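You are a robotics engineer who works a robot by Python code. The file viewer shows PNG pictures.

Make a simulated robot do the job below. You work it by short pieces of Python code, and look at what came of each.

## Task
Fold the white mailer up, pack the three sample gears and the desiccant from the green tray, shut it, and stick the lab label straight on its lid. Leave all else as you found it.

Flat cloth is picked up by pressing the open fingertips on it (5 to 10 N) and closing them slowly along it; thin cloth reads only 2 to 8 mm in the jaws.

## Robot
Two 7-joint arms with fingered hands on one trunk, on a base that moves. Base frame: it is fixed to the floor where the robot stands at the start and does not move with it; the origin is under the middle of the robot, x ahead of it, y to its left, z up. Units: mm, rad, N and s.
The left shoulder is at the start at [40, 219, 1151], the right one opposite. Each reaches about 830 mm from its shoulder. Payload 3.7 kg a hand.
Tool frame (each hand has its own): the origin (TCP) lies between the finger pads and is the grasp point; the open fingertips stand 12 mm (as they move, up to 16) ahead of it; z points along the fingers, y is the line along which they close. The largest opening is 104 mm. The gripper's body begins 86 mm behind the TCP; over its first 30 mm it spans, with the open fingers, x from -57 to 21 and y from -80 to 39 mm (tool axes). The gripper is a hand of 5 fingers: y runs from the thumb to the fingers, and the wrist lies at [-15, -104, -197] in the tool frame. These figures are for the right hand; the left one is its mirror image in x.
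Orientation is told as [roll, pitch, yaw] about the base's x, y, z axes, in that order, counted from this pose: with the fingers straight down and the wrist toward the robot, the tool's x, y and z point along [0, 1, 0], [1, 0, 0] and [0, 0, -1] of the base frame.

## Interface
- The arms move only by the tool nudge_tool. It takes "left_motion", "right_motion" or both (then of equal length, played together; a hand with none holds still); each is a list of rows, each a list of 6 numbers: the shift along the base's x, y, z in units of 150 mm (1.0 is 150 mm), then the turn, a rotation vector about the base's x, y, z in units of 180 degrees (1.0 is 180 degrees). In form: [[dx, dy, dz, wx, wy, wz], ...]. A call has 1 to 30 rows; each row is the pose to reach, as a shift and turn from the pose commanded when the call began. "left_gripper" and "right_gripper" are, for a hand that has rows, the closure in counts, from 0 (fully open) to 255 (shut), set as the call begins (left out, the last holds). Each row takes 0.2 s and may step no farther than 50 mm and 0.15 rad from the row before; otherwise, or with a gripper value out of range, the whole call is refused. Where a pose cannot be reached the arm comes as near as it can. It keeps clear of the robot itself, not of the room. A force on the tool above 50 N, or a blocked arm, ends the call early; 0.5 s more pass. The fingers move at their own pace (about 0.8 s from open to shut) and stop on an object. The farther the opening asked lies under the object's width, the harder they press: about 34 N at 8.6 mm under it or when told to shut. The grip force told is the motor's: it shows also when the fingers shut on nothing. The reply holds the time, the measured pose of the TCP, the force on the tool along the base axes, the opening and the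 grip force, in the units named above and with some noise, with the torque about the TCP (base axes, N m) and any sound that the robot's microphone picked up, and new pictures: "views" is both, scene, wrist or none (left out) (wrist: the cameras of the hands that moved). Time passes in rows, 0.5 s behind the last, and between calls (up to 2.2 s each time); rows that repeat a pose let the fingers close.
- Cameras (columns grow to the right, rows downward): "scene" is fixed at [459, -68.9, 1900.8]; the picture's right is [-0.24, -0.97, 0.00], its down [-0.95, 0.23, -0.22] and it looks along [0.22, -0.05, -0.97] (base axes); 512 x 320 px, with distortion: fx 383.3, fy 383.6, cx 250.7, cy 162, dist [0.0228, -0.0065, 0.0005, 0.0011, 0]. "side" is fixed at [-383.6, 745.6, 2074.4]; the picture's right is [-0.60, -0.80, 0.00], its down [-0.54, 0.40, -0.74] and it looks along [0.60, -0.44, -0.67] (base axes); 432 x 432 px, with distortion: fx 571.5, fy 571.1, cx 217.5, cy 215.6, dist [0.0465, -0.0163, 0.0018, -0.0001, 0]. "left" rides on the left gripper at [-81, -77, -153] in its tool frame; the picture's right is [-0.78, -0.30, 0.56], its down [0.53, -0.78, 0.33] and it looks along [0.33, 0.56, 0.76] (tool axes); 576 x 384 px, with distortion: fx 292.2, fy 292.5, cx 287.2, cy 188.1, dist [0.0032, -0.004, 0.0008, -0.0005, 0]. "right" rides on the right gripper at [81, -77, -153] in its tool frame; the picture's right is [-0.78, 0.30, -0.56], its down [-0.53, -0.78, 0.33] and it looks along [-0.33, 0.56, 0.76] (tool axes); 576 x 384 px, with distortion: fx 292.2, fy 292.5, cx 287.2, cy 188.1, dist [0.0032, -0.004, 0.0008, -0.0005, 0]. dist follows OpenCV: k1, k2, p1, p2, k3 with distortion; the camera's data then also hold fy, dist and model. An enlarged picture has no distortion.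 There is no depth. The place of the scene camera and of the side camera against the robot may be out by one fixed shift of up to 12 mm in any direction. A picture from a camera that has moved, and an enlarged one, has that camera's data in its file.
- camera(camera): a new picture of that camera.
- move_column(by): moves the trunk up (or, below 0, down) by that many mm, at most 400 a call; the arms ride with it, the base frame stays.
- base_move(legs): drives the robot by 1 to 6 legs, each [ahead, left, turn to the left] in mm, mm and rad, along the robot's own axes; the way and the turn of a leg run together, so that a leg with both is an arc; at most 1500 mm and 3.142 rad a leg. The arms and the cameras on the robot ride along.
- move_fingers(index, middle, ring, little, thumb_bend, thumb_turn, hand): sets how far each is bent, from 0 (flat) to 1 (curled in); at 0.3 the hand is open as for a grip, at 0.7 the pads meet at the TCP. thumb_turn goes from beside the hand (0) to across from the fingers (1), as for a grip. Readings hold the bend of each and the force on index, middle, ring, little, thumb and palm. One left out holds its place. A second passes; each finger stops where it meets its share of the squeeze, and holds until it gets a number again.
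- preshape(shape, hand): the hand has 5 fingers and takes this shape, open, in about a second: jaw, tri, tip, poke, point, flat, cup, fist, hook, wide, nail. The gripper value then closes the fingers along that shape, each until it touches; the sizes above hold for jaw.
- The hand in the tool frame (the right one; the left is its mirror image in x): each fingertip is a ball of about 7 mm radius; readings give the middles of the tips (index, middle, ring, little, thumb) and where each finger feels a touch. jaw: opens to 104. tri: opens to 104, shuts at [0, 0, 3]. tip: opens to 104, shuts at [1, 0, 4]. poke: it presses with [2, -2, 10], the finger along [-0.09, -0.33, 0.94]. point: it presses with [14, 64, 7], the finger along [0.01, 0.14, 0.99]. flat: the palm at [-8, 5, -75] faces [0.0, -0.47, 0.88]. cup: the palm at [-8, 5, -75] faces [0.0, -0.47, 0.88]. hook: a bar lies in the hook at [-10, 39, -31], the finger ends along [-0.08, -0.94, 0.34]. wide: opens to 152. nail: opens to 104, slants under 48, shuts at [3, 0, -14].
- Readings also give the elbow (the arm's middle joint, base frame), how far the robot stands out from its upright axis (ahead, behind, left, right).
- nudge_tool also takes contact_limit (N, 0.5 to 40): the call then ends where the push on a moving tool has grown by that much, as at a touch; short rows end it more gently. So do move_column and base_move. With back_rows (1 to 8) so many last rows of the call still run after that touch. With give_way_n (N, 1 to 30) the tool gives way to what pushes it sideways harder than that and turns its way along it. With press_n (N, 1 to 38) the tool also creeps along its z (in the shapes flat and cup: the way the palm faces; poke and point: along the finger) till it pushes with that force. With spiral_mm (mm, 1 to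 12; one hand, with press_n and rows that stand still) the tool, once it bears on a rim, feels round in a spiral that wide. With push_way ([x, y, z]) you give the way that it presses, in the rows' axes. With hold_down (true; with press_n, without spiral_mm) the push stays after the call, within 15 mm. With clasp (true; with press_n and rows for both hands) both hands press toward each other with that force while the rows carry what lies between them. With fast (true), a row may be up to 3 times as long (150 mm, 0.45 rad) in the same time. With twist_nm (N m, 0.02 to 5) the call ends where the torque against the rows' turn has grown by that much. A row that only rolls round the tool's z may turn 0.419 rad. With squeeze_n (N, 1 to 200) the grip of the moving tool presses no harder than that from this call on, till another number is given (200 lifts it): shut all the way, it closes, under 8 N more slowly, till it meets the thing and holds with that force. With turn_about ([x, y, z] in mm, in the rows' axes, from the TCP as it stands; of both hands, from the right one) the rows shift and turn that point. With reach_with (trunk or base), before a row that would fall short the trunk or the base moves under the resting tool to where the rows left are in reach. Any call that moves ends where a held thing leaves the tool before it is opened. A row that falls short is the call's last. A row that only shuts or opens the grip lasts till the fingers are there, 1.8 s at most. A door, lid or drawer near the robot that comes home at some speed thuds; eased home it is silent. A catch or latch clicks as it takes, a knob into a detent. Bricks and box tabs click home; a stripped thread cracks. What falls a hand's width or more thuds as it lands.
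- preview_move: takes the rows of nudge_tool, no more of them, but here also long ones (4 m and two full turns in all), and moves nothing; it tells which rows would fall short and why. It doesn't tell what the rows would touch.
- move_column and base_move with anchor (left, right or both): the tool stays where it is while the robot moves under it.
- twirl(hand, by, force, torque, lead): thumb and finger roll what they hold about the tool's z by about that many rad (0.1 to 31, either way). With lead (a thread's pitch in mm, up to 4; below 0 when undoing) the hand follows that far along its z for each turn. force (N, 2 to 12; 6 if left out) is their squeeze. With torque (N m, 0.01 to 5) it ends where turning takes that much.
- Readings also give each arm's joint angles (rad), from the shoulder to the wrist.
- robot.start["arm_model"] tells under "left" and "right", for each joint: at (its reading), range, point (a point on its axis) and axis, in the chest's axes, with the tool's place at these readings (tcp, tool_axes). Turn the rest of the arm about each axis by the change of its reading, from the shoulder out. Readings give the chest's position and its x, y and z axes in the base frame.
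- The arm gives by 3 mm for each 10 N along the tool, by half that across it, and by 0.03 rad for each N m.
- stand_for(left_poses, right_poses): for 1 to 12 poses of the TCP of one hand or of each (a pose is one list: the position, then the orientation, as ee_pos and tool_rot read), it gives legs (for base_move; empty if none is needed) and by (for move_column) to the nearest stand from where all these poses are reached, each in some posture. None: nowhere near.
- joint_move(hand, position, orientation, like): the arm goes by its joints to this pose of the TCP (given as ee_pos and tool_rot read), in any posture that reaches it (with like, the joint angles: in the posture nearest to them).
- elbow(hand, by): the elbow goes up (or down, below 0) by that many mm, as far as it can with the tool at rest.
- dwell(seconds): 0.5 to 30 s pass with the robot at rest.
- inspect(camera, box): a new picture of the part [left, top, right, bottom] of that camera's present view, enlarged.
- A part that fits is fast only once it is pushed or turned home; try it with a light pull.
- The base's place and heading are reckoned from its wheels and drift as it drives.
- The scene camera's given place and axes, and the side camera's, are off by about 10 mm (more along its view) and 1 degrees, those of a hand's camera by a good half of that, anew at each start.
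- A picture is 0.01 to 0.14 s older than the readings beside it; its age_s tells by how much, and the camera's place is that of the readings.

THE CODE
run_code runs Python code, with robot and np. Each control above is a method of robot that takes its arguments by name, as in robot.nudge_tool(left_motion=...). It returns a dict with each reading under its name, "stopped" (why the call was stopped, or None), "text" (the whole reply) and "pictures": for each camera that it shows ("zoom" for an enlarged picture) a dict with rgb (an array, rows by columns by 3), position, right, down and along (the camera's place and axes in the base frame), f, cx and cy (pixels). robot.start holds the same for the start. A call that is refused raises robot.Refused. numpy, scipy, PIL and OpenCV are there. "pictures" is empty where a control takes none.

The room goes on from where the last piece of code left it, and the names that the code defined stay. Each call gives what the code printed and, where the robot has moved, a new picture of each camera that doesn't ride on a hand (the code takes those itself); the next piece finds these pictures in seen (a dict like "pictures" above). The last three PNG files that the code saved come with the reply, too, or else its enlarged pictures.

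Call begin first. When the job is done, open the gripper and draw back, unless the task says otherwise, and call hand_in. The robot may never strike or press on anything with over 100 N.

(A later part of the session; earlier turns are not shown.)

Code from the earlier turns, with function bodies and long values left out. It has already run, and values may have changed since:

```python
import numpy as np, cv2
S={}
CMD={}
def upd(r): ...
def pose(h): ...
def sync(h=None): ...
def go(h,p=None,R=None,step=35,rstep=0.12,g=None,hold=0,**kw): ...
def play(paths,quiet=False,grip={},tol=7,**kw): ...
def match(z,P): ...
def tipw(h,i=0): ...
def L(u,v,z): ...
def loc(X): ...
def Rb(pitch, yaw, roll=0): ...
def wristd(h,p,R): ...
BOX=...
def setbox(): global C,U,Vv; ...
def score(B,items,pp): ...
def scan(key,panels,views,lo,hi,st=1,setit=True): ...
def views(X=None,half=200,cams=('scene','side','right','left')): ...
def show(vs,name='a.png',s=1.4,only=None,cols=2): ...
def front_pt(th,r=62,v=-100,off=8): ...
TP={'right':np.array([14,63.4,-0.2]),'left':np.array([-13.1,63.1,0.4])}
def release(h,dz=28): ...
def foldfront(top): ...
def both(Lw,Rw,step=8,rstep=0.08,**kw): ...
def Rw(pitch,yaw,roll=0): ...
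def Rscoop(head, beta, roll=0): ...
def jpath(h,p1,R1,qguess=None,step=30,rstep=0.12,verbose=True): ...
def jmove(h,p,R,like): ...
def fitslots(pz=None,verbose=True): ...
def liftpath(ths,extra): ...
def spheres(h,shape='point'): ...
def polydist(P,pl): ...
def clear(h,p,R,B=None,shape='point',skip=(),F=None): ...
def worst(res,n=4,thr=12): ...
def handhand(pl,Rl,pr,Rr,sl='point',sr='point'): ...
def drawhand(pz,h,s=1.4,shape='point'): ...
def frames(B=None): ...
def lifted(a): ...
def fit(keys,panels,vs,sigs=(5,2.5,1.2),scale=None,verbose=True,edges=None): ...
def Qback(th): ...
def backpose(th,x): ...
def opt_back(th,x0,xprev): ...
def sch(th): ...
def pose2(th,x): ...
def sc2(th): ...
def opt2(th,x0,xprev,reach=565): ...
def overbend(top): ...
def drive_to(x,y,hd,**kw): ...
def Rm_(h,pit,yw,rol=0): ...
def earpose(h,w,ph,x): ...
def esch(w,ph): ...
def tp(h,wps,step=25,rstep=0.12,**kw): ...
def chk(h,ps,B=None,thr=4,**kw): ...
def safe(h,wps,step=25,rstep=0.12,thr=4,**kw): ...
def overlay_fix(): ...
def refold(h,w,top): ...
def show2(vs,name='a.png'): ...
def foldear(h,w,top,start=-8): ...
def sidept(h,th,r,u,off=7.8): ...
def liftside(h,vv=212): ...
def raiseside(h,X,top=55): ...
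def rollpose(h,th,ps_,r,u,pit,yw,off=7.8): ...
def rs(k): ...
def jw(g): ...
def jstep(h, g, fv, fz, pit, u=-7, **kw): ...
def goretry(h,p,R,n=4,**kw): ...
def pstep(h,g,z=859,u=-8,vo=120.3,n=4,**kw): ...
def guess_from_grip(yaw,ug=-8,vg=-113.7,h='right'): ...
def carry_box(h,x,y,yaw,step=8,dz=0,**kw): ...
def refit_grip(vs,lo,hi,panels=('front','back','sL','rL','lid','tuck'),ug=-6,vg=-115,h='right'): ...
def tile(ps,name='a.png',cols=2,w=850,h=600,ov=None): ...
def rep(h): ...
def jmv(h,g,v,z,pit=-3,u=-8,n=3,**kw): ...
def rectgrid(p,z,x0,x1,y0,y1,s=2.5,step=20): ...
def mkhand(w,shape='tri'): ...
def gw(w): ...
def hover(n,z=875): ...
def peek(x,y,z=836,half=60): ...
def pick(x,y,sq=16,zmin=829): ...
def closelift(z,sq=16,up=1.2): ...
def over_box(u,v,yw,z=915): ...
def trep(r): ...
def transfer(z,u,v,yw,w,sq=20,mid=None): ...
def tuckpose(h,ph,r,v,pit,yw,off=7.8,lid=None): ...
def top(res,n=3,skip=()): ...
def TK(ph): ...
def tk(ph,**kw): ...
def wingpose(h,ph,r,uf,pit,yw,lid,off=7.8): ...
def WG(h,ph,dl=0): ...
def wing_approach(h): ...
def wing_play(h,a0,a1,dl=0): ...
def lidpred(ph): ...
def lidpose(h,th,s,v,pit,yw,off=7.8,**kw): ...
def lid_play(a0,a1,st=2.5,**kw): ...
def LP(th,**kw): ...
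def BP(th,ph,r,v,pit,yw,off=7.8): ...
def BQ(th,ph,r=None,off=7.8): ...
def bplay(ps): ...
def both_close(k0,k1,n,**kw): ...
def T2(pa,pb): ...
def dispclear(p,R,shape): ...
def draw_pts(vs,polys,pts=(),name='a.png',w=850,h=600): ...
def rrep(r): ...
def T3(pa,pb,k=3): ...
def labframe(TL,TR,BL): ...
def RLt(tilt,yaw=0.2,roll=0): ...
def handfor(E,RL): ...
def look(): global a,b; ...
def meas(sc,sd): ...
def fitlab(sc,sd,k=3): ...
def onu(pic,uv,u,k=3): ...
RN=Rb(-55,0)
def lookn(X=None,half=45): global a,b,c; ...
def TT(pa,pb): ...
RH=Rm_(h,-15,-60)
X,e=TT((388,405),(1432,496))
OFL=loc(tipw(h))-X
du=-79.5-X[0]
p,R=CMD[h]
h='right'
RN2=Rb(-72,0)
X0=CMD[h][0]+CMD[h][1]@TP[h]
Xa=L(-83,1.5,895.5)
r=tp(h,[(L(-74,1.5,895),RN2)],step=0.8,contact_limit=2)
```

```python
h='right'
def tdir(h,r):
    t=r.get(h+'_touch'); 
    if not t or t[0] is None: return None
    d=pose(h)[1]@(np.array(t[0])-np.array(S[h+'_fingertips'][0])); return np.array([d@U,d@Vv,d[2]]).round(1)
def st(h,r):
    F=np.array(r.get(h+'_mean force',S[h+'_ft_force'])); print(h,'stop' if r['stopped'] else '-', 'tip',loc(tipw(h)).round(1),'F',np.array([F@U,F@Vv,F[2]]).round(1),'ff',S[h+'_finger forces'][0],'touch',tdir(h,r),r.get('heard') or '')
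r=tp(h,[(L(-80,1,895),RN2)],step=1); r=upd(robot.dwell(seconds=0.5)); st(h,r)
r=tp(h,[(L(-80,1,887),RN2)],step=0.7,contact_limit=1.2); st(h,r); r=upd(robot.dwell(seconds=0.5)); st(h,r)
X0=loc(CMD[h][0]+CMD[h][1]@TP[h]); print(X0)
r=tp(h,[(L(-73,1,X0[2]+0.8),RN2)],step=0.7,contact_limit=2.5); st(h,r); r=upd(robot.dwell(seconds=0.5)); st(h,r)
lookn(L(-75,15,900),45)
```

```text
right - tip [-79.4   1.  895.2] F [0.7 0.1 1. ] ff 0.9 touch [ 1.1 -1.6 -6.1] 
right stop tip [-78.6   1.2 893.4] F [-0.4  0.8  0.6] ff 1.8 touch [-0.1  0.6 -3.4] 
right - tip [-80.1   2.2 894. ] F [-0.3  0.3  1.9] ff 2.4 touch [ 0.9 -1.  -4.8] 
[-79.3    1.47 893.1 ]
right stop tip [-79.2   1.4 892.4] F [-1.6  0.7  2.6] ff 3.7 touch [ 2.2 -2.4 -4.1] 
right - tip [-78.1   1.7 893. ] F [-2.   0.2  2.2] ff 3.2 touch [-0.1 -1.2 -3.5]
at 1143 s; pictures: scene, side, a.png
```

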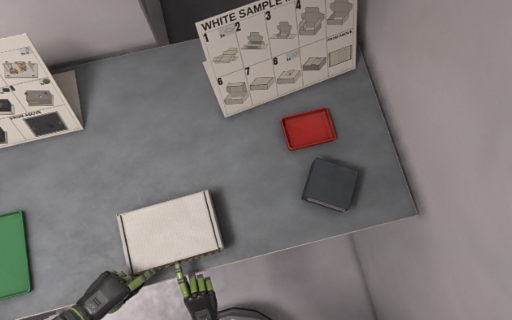

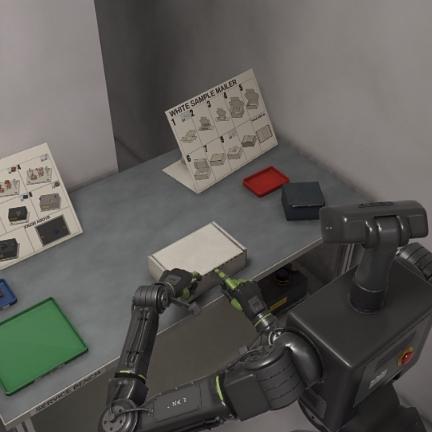

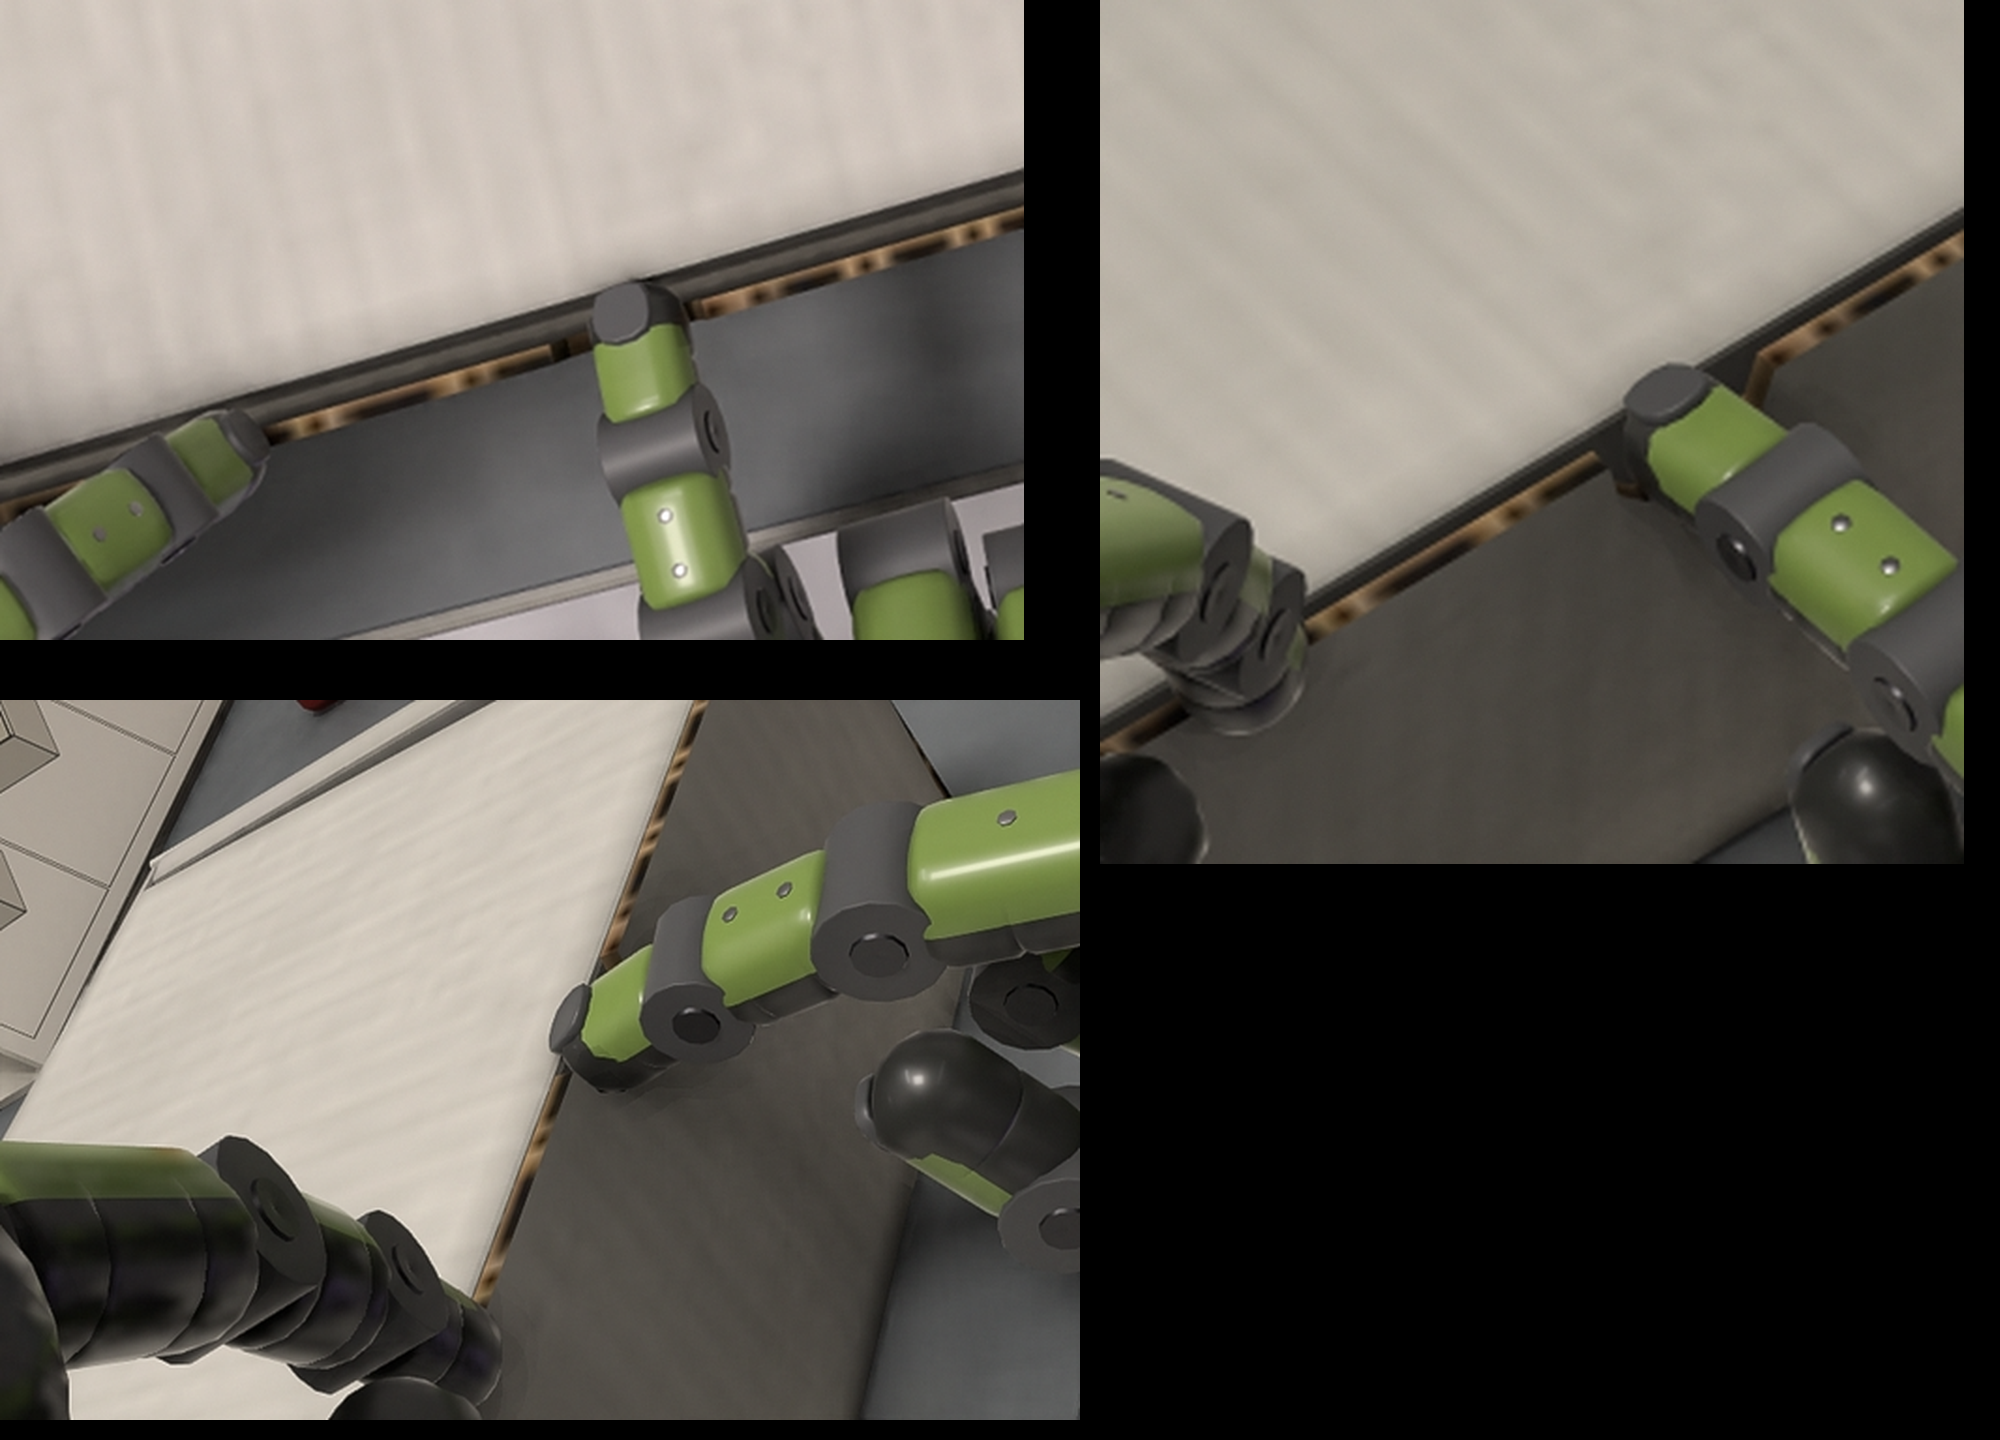

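```python
h='right'; p,R=CMD[h]
r=play({h:[(p+0.5*Vv*k,R) for k in (1,2,3,3,3,3)]},press_n=5,push_way=list(U),quiet=True); st(h,r)
for k in range(2):
    p,R=CMD[h]
    r=play({h:[(p+[0,0,0.7*i],R) for i in range(1,7)]+[(p+[0,0,4.2],R)]*2},press_n=5,push_way=list(U),quiet=True); st(h,r)
    print('  left',S['left_finger forces'][0],loc(tipw('left')).round(1))
lookn(L(-75,15,900),45)
```

```text
right - tip [-76.5   2.  892.7] F [-4.6 -0.6  2.8] ff 6.3 touch [ 2.9  0.5 -2.6] 
right - tip [-75.4   1.6 895.6] F [-3.6 -0.8  1.4] ff 4.9 touch [ 5.4  0.1 -2.9] 
  left 10.2 [-78.3  61.8 903.6]
right - tip [-72.3   3.4 901.3] F [-3.2 -0.2 -0.2] ff 3.0 touch [ 5.3 -0.1 -1.1] 
  left 10.6 [-78.2  62.2 903.4]
at 1149 s; pictures: scene, side, a.png
```

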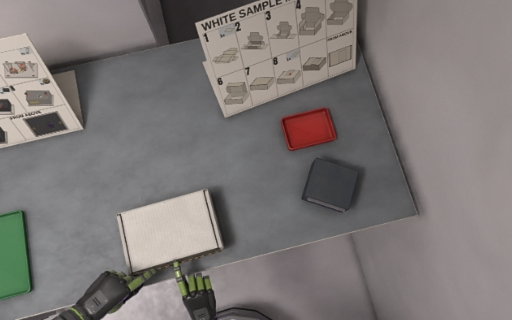

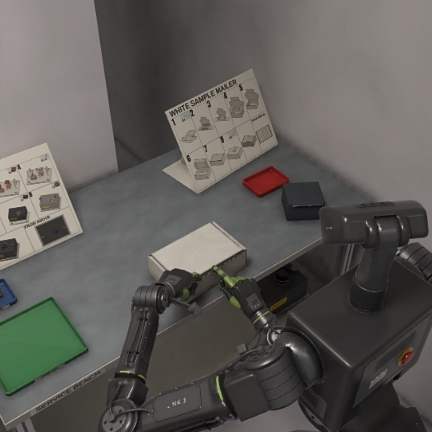

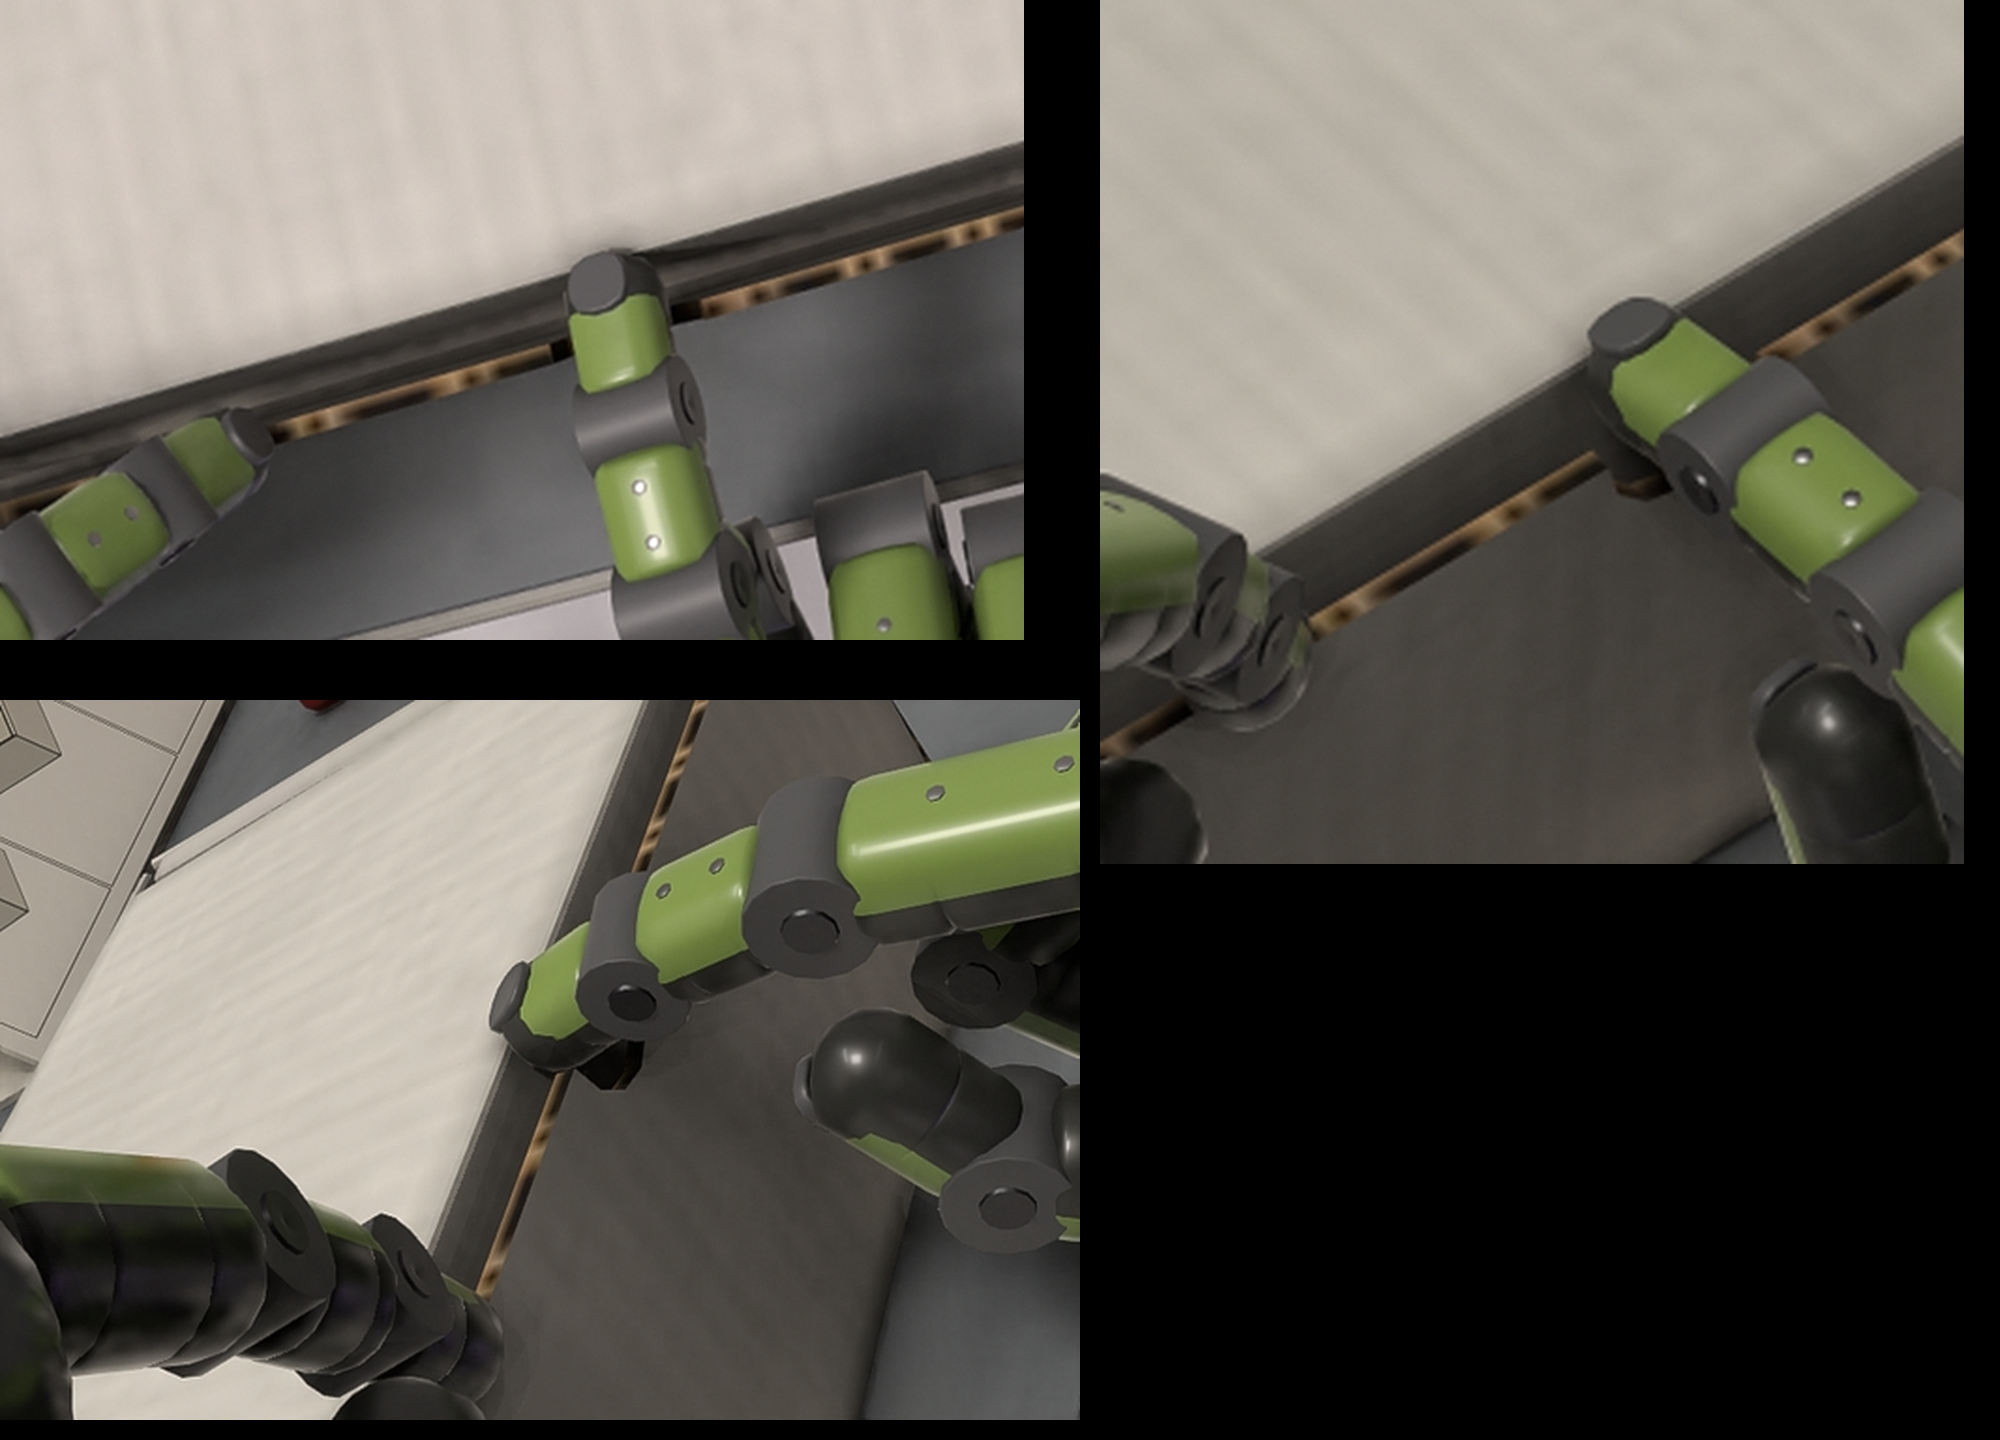

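```python
h='right'
for k in range(3):
    p,R=CMD[h]
    r=play({h:[(p+[0,0,1.5*i],R) for i in range(1,7)]+[(p+[0,0,9],R)]*2},press_n=2.5,push_way=list(U),quiet=True); st(h,r)
    print('  left',S['left_finger forces'][0],loc(tipw('left')).round(1))
    if S['right_finger forces'][0]<1: break
lookn(L(-40,15,910),100)
```

```text
right - tip [-69.1   3.3 910.5] F [-0.2  0.3  0.4] ff 0.6 touch [ 2.4 -0.6 -6.2] 
  left 10.7 [-78.5  62.6 903.3]
at 1151 s; pictures: scene, side, a.png
```

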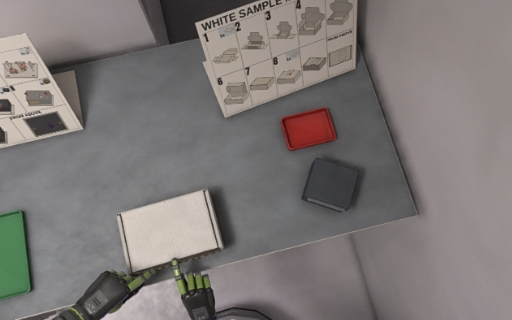

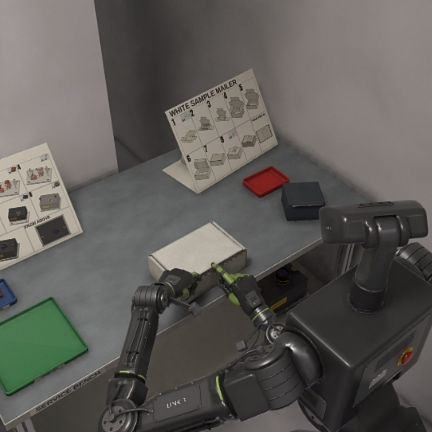

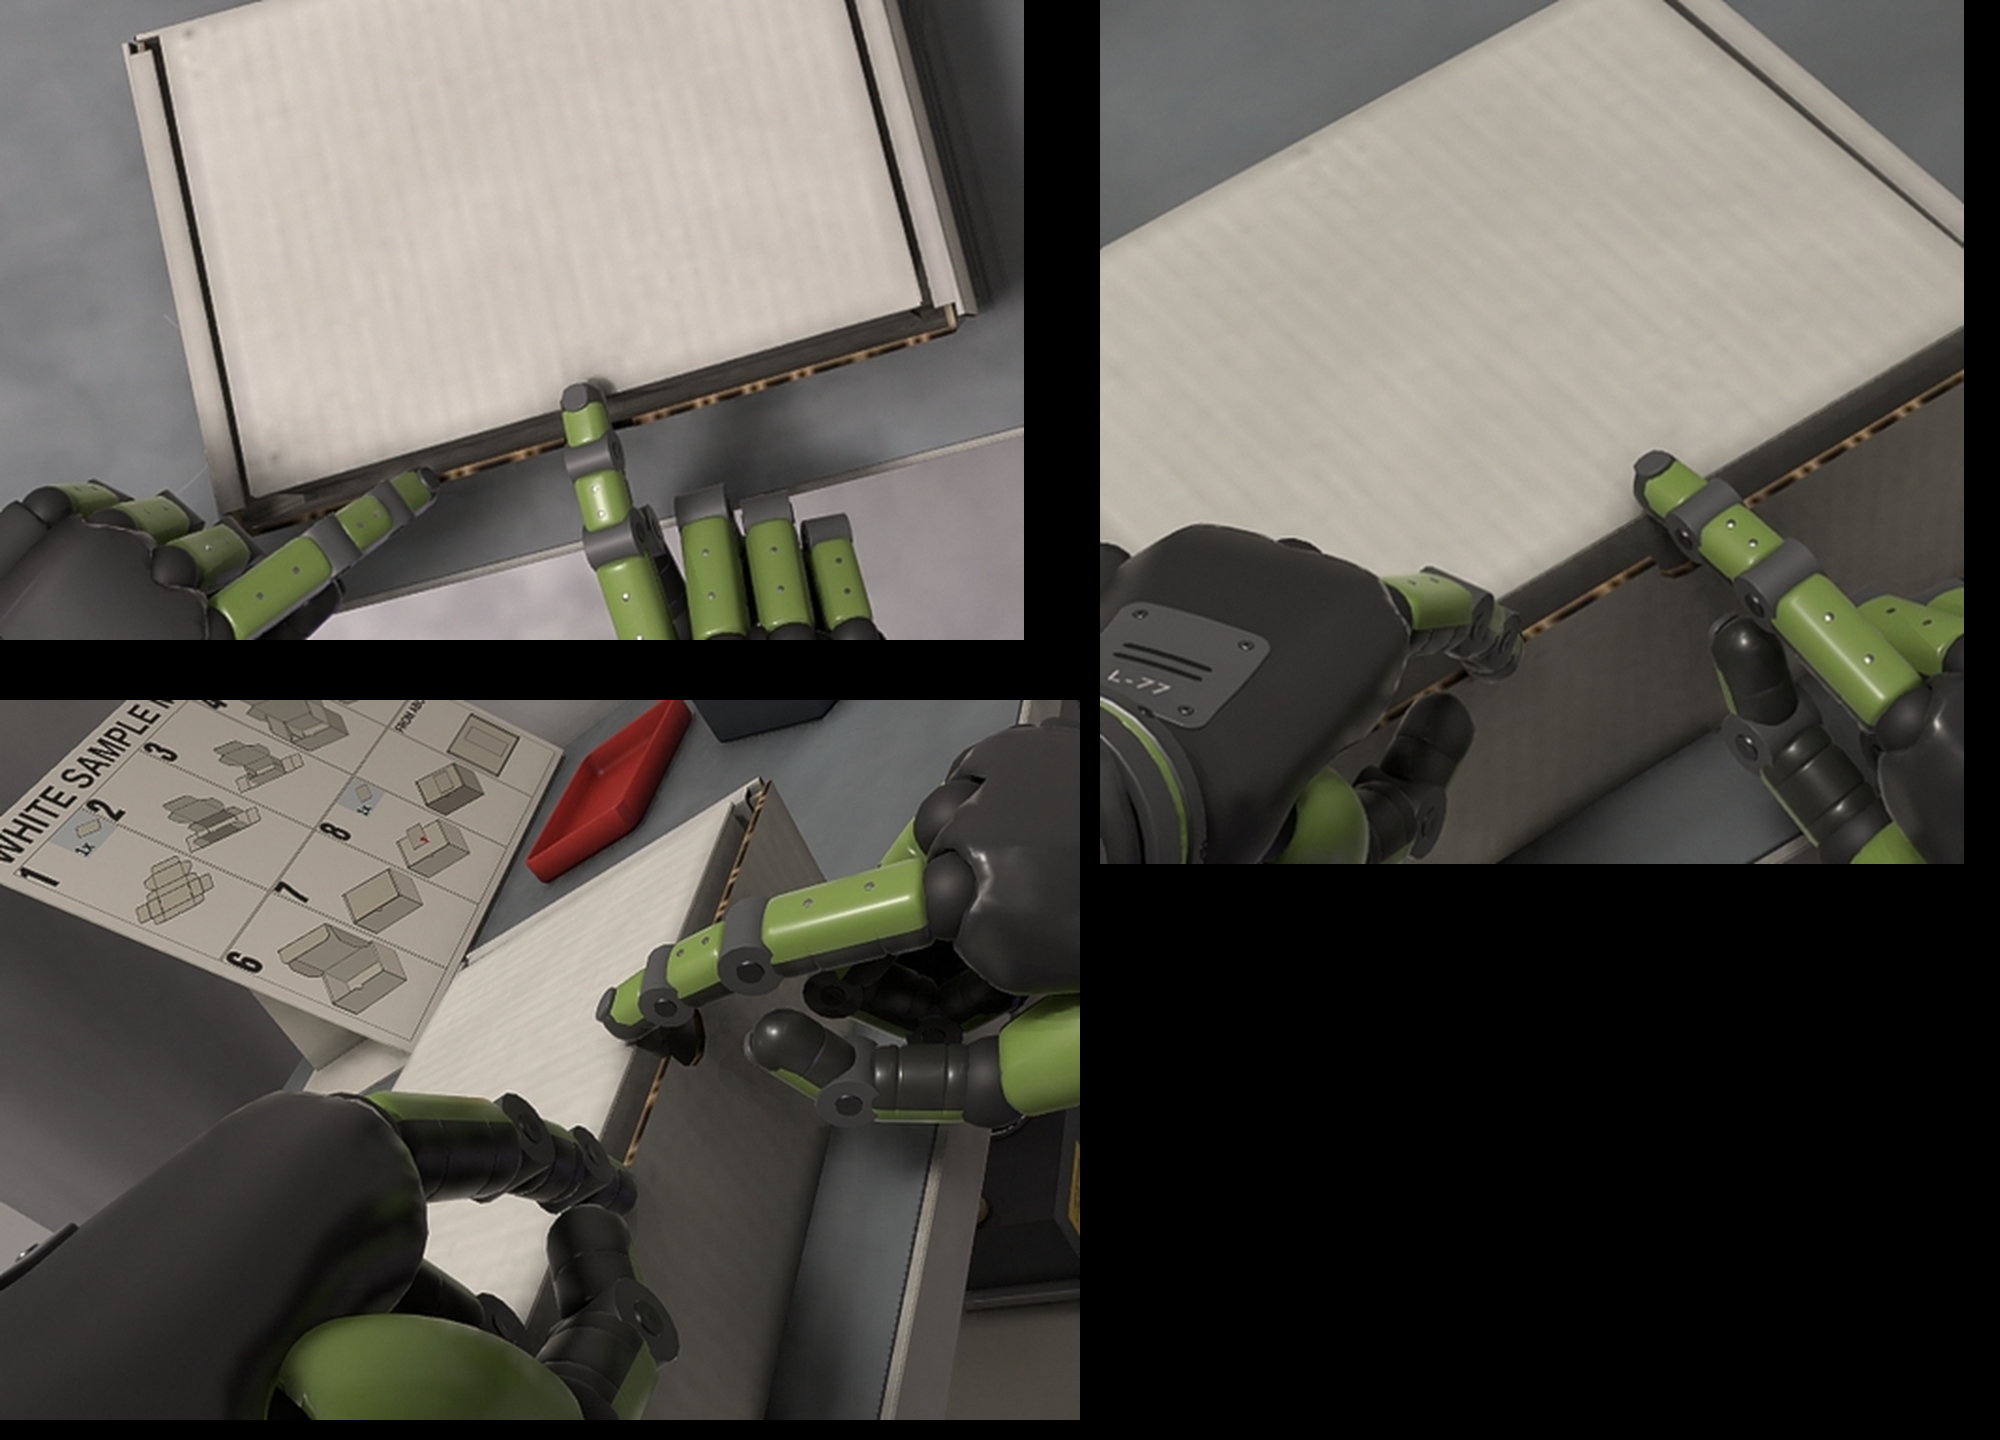

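```python
h='right'
r=tp(h,[(L(-74,2,912),RN2),(L(-81,2,906),RN2),(L(-81,2.5,895.5),RN2)],step=3); r=upd(robot.dwell(seconds=0.5)); st(h,r)
r=tp(h,[(L(-68,2.5,895.5),RN2)],step=0.8,contact_limit=3); st(h,r)
for k in range(3):
    p,R=CMD[h]
    r=play({h:[(p+[0,0,1.2*i],R) for i in range(0,7)]+[(p+[0,0,7.2],R)]*2},press_n=3.5,push_way=list(U),quiet=True); st(h,r)
    print('  left',S['left_finger forces'][0],loc(tipw('left')).round(1))
    if S['right_finger forces'][0]<1 or loc(tipw(h))[0]>-62: break
lookn(L(-30,15,910),110)
```

```text
right - tip [-82.1   3.  893.9] F [ 0.1 -0.2 -0.2] ff 0.2 touch None 
right stop tip [-74.8   3.7 895.6] F [-0.6 -1.4  0.2] ff 0.8 touch [ 1.1  0.5 -5.2] 
right - tip [-72.7   2.4 902.7] F [-3.2 -0.7 -0.7] ff 2.9 touch [ 5.7 -1.7  4.5] 
  left 10.0 [-78.6  61.1 903. ]
right - tip [-71.7   1.5 908.6] F [-3.1 -0.6  0.2] ff 2.6 touch [ 7.3 -1.3  2.6] 
  left 10.1 [-78.8  61.5 903. ]
right - tip [-70.4   1.7 916.2] F [-2.4  0.1 -0.1] ff 1.4 touch [ 7.4 -1.2  3.7] 
  left 10.3 [-77.8  62.6 903.3]
at 1163 s; pictures: scene, side, a.png
```

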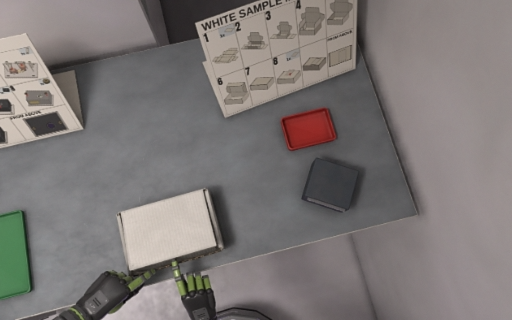

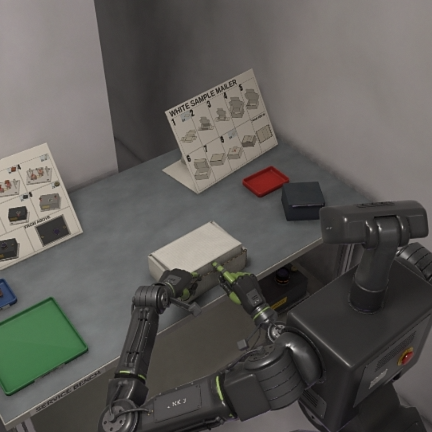

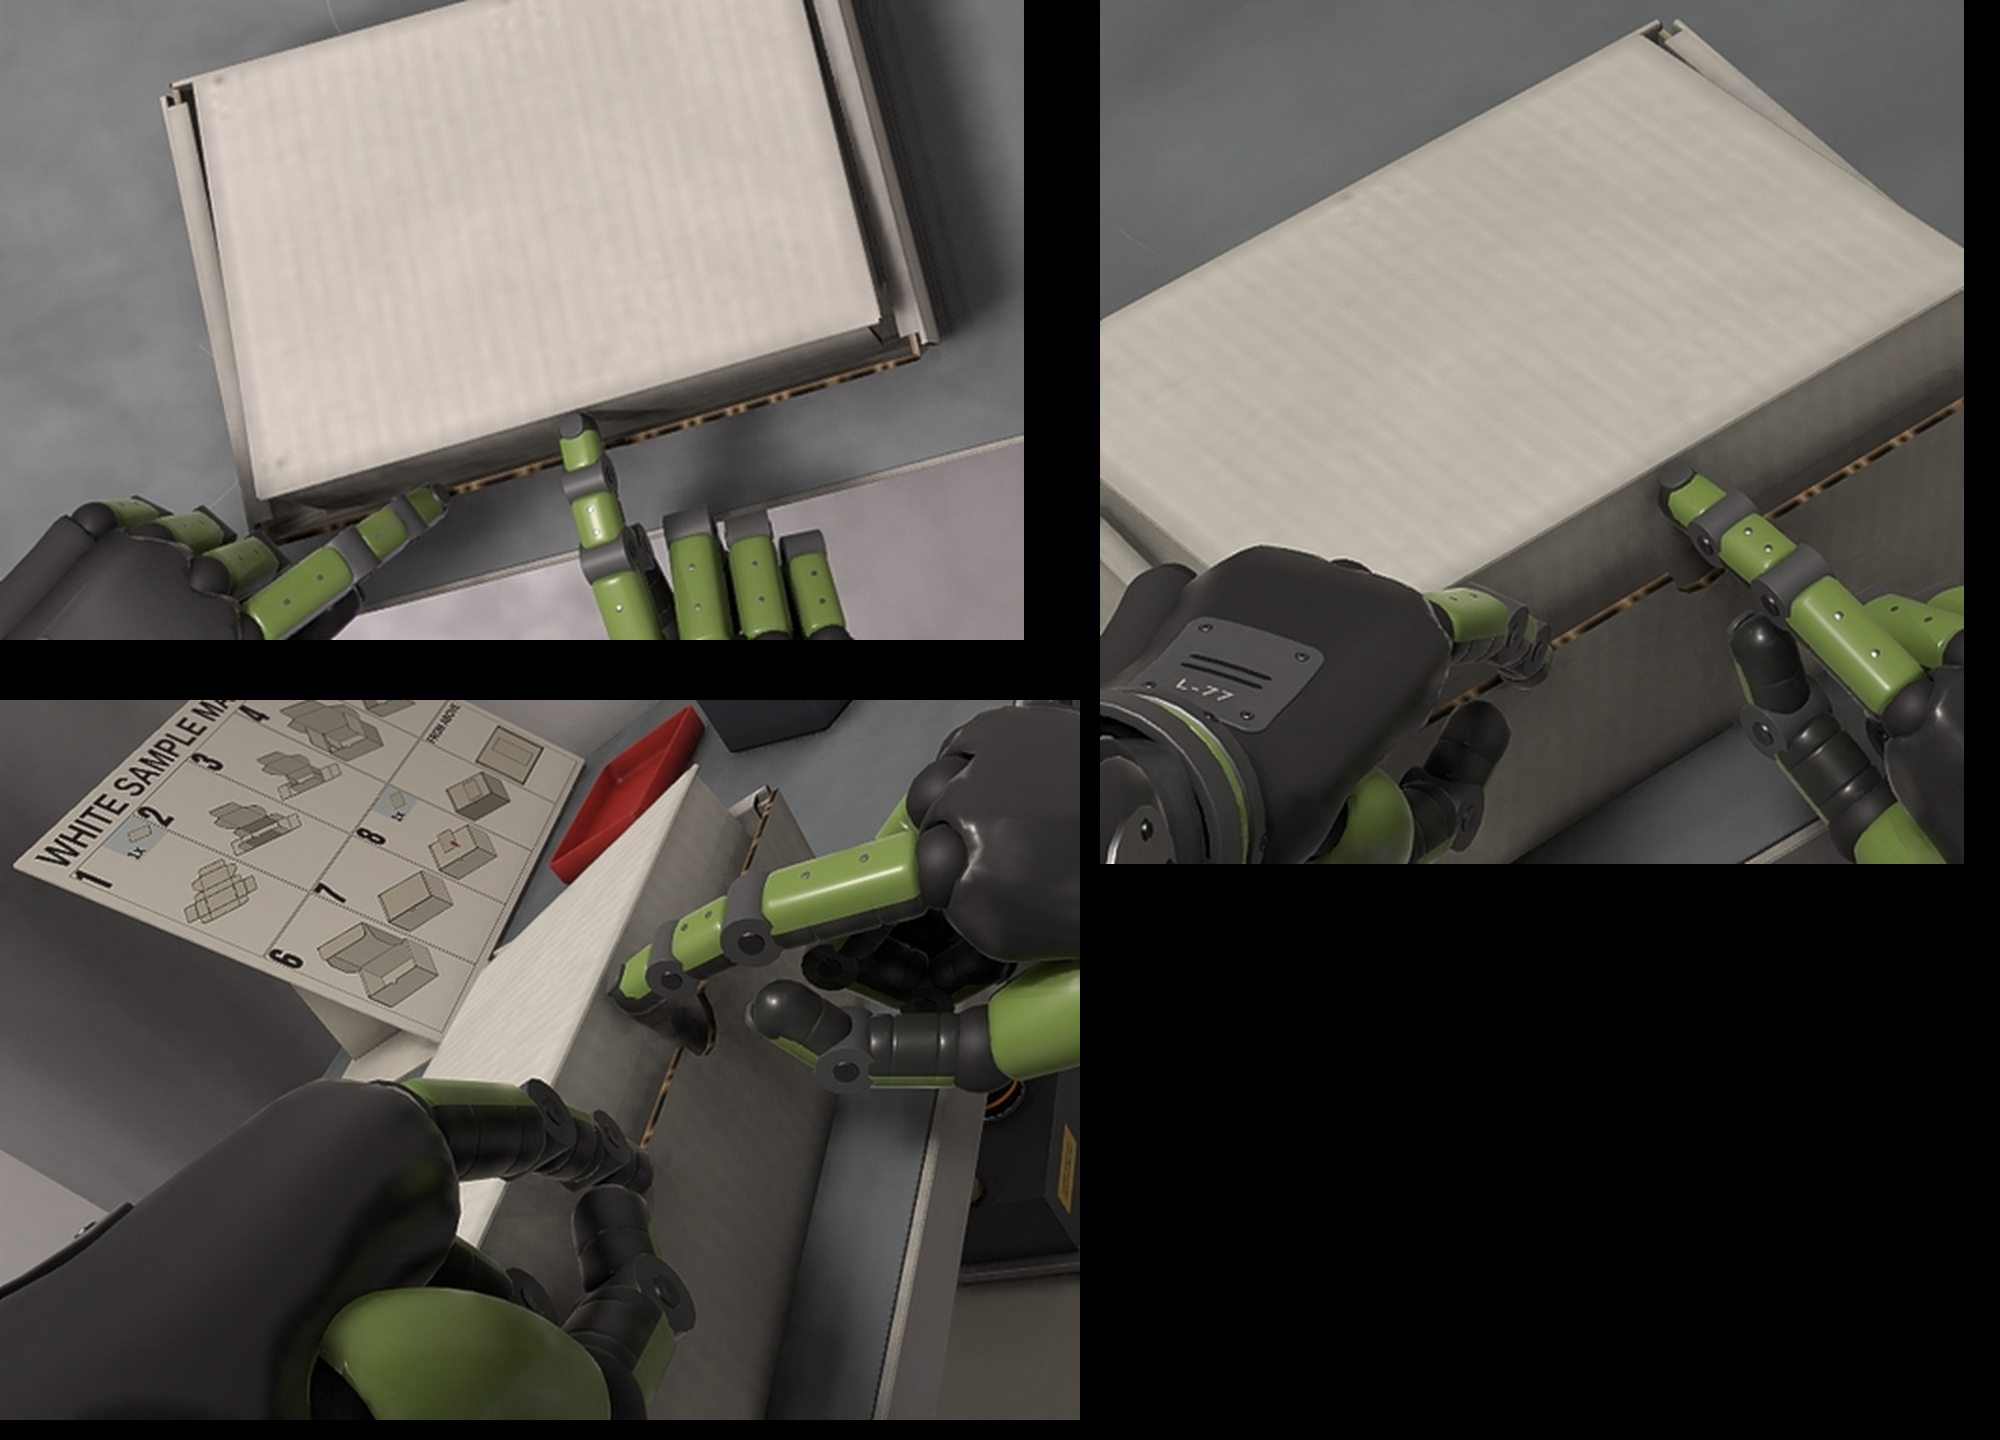

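```python
h='right'
def arcstep(h,dz,N,n=6):
    X=loc(tipw(h)); hu,hz=82,897
    ang=np.arctan2(X[2]-hz,hu-X[0]); t=np.sin(ang+0.03)*U+np.cos(ang+0.03)*np.array([0,0,1.]); nrm=np.cos(ang)*U-np.sin(ang)*np.array([0,0,1.])
    p,R=CMD[h]
    r=play({h:[(p+t*dz*i/n,R) for i in range(0,n+1)]+[(p+t*dz,R)]*2},press_n=N,push_way=list(nrm),quiet=True); st(h,r); return r
for k in range(3):
    arcstep(h,10,3); print('  left',S['left_finger forces'][0],loc(tipw('left')).round(1))
    if S['right_finger forces'][0]<0.7: break
lookn(L(-30,15,915),120)
```

```text
right - tip [-67.5   2.9 925.4] F [-1.5 -0.1 -0.2] ff 2.7 touch [7.5 0.4 3.4] 
  left 9.8 [-81.2  62.1 902.3]
right - tip [-64.    3.2 935.7] F [-2.1 -0.   0.2] ff 1.8 touch [6.5 2.  1.9] 
  left 11.2 [-80.8  60.6 901.1]
right - tip [-61.8   0.8 947.9] F [-2.1  0.1  0.1] ff 1.8 touch [ 5.8  0.9 -2.3] 
  left 11.4 [-80.9  60.2 901.1]
at 1170 s; pictures: scene, side, a.png
```

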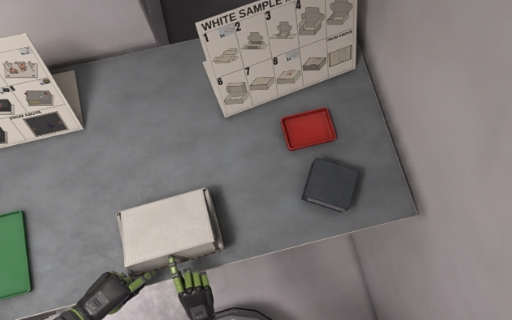

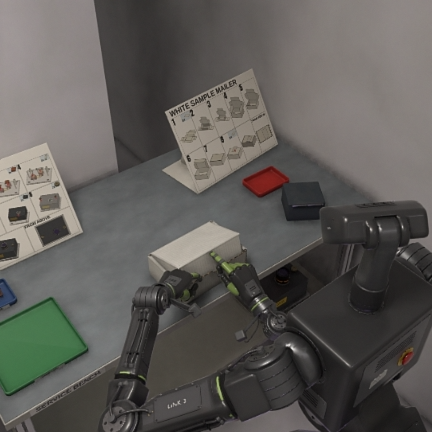

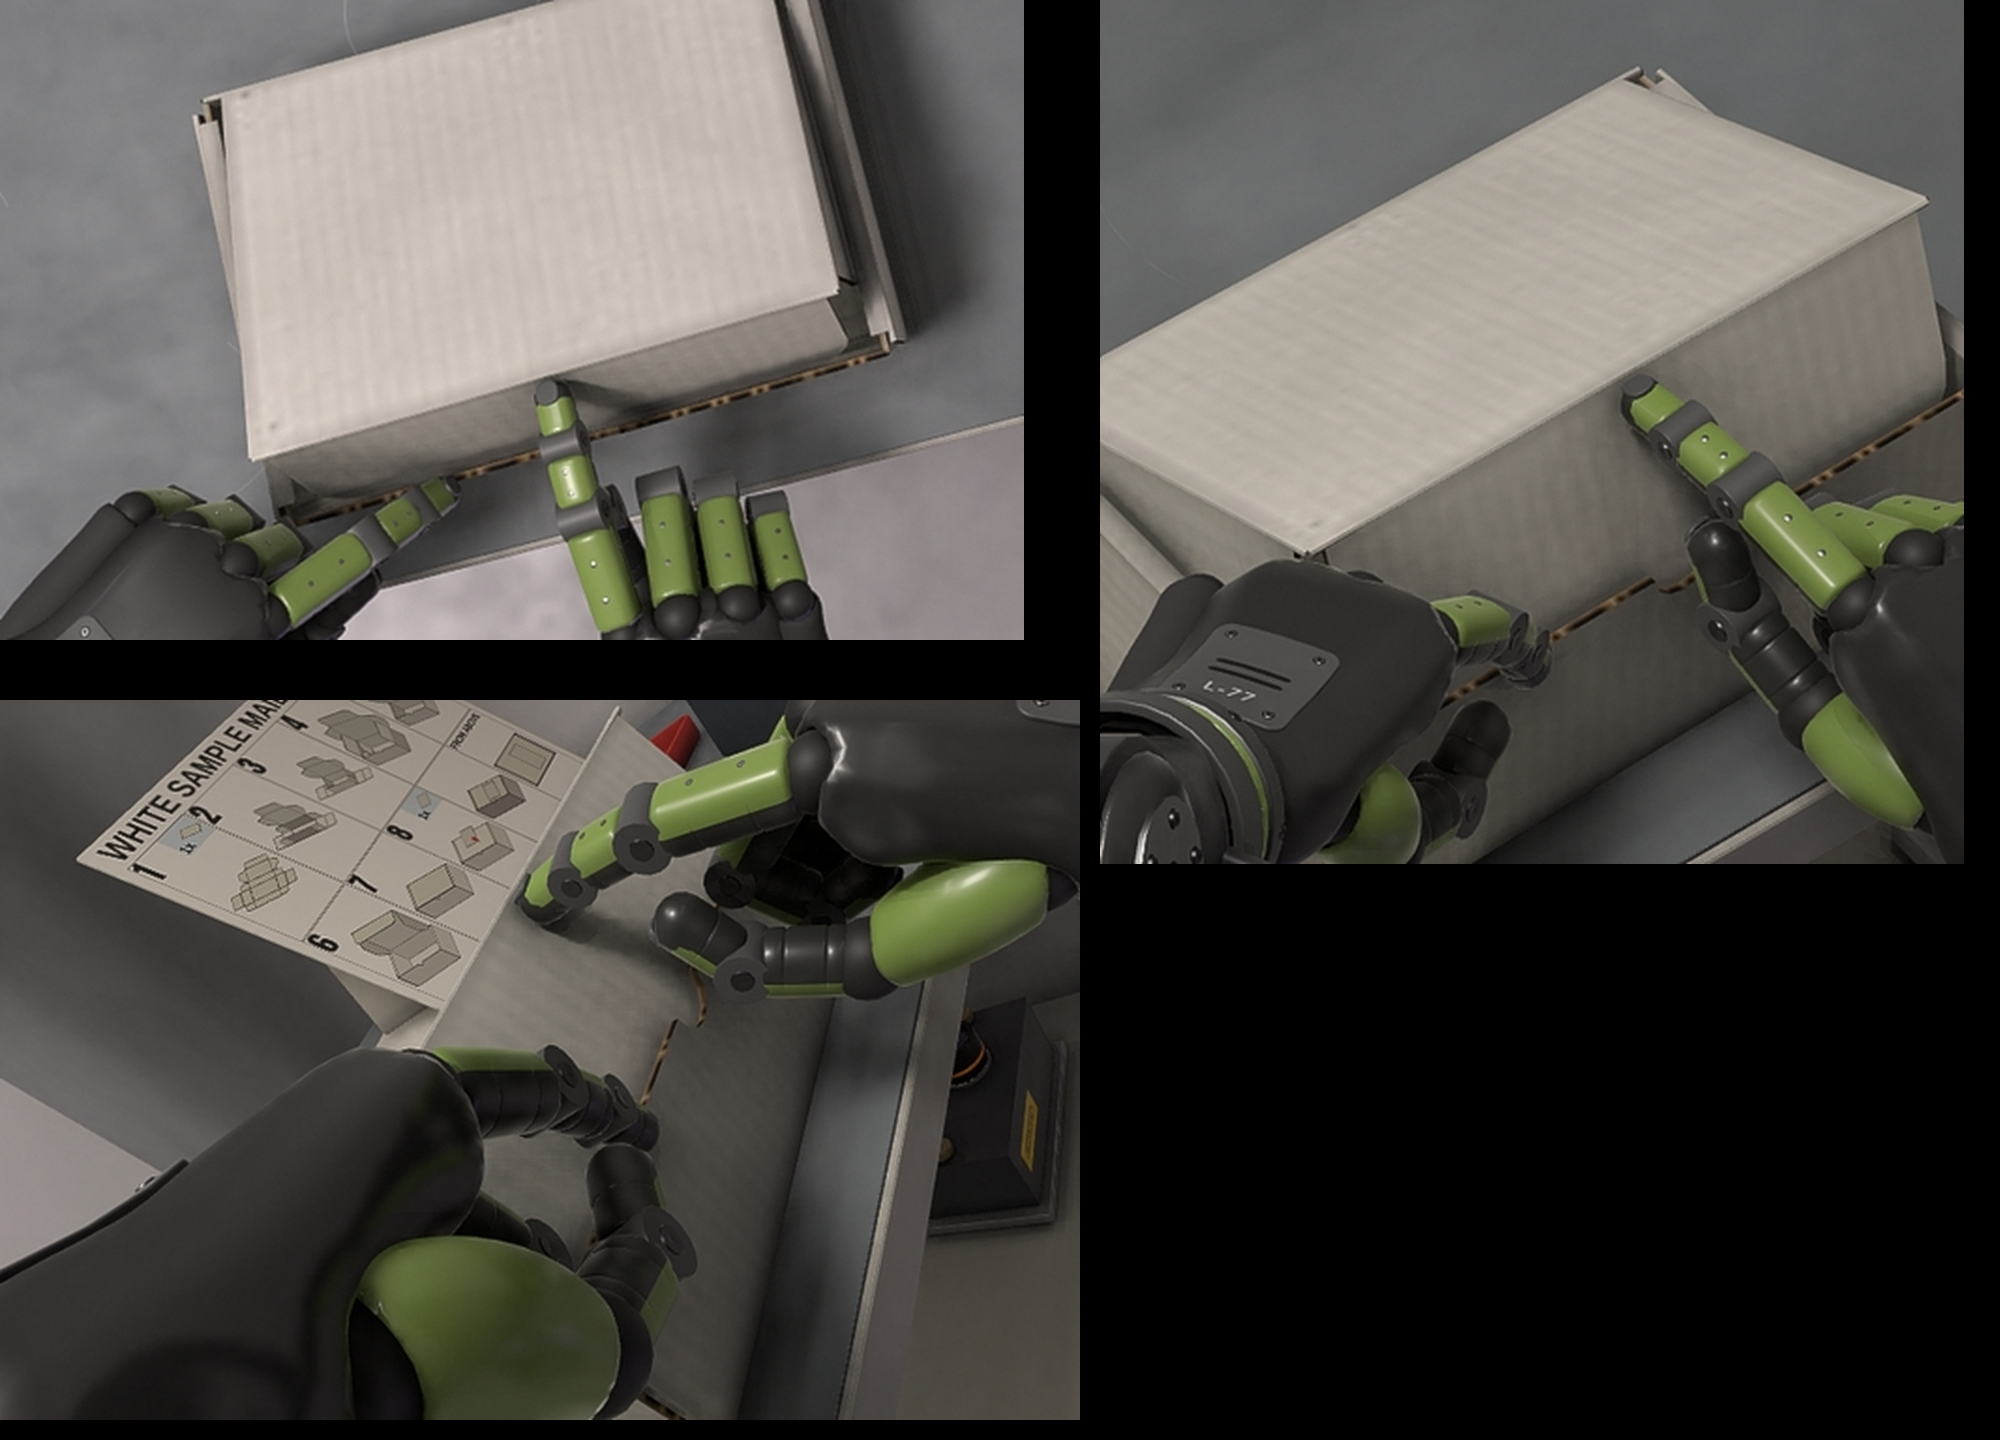

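```python
h='right'
for k in range(4):
    arcstep(h,10,2.8); print('  left',S['left_finger forces'][0],loc(tipw('left')).round(1))
    if S['right_finger forces'][0]<0.5: break
lookn(L(-30,15,925),130)
```

```text
right - tip [-59.    2.5 953.5] F [-3.1 -0.3  0.4] ff 2.7 touch [ 5.4 -0.3 -0.6] 
  left 11.5 [-80.4  60.3 901.3]
right - tip [-54.    3.1 965.5] F [-2.4  0.1  1. ] ff 2.4 touch [ 4.6  0.1 -2. ] 
  left 11.8 [-83.   59.5 902.9]
right - tip [-49.7   2.8 973.1] F [-3.5  0.1  1.4] ff 2.7 touch [ 4.1  0.8 -2.7] 
  left 11.8 [-82.4  59.9 902.8]
right - tip [-45.9   2.6 983.1] F [-3.1 -0.2  1.3] ff 3.0 touch [ 4.5  0.8 -3.6] 
  left 11.6 [-82.4  59.8 902.8]
at 1178 s; pictures: scene, side, a.png
```

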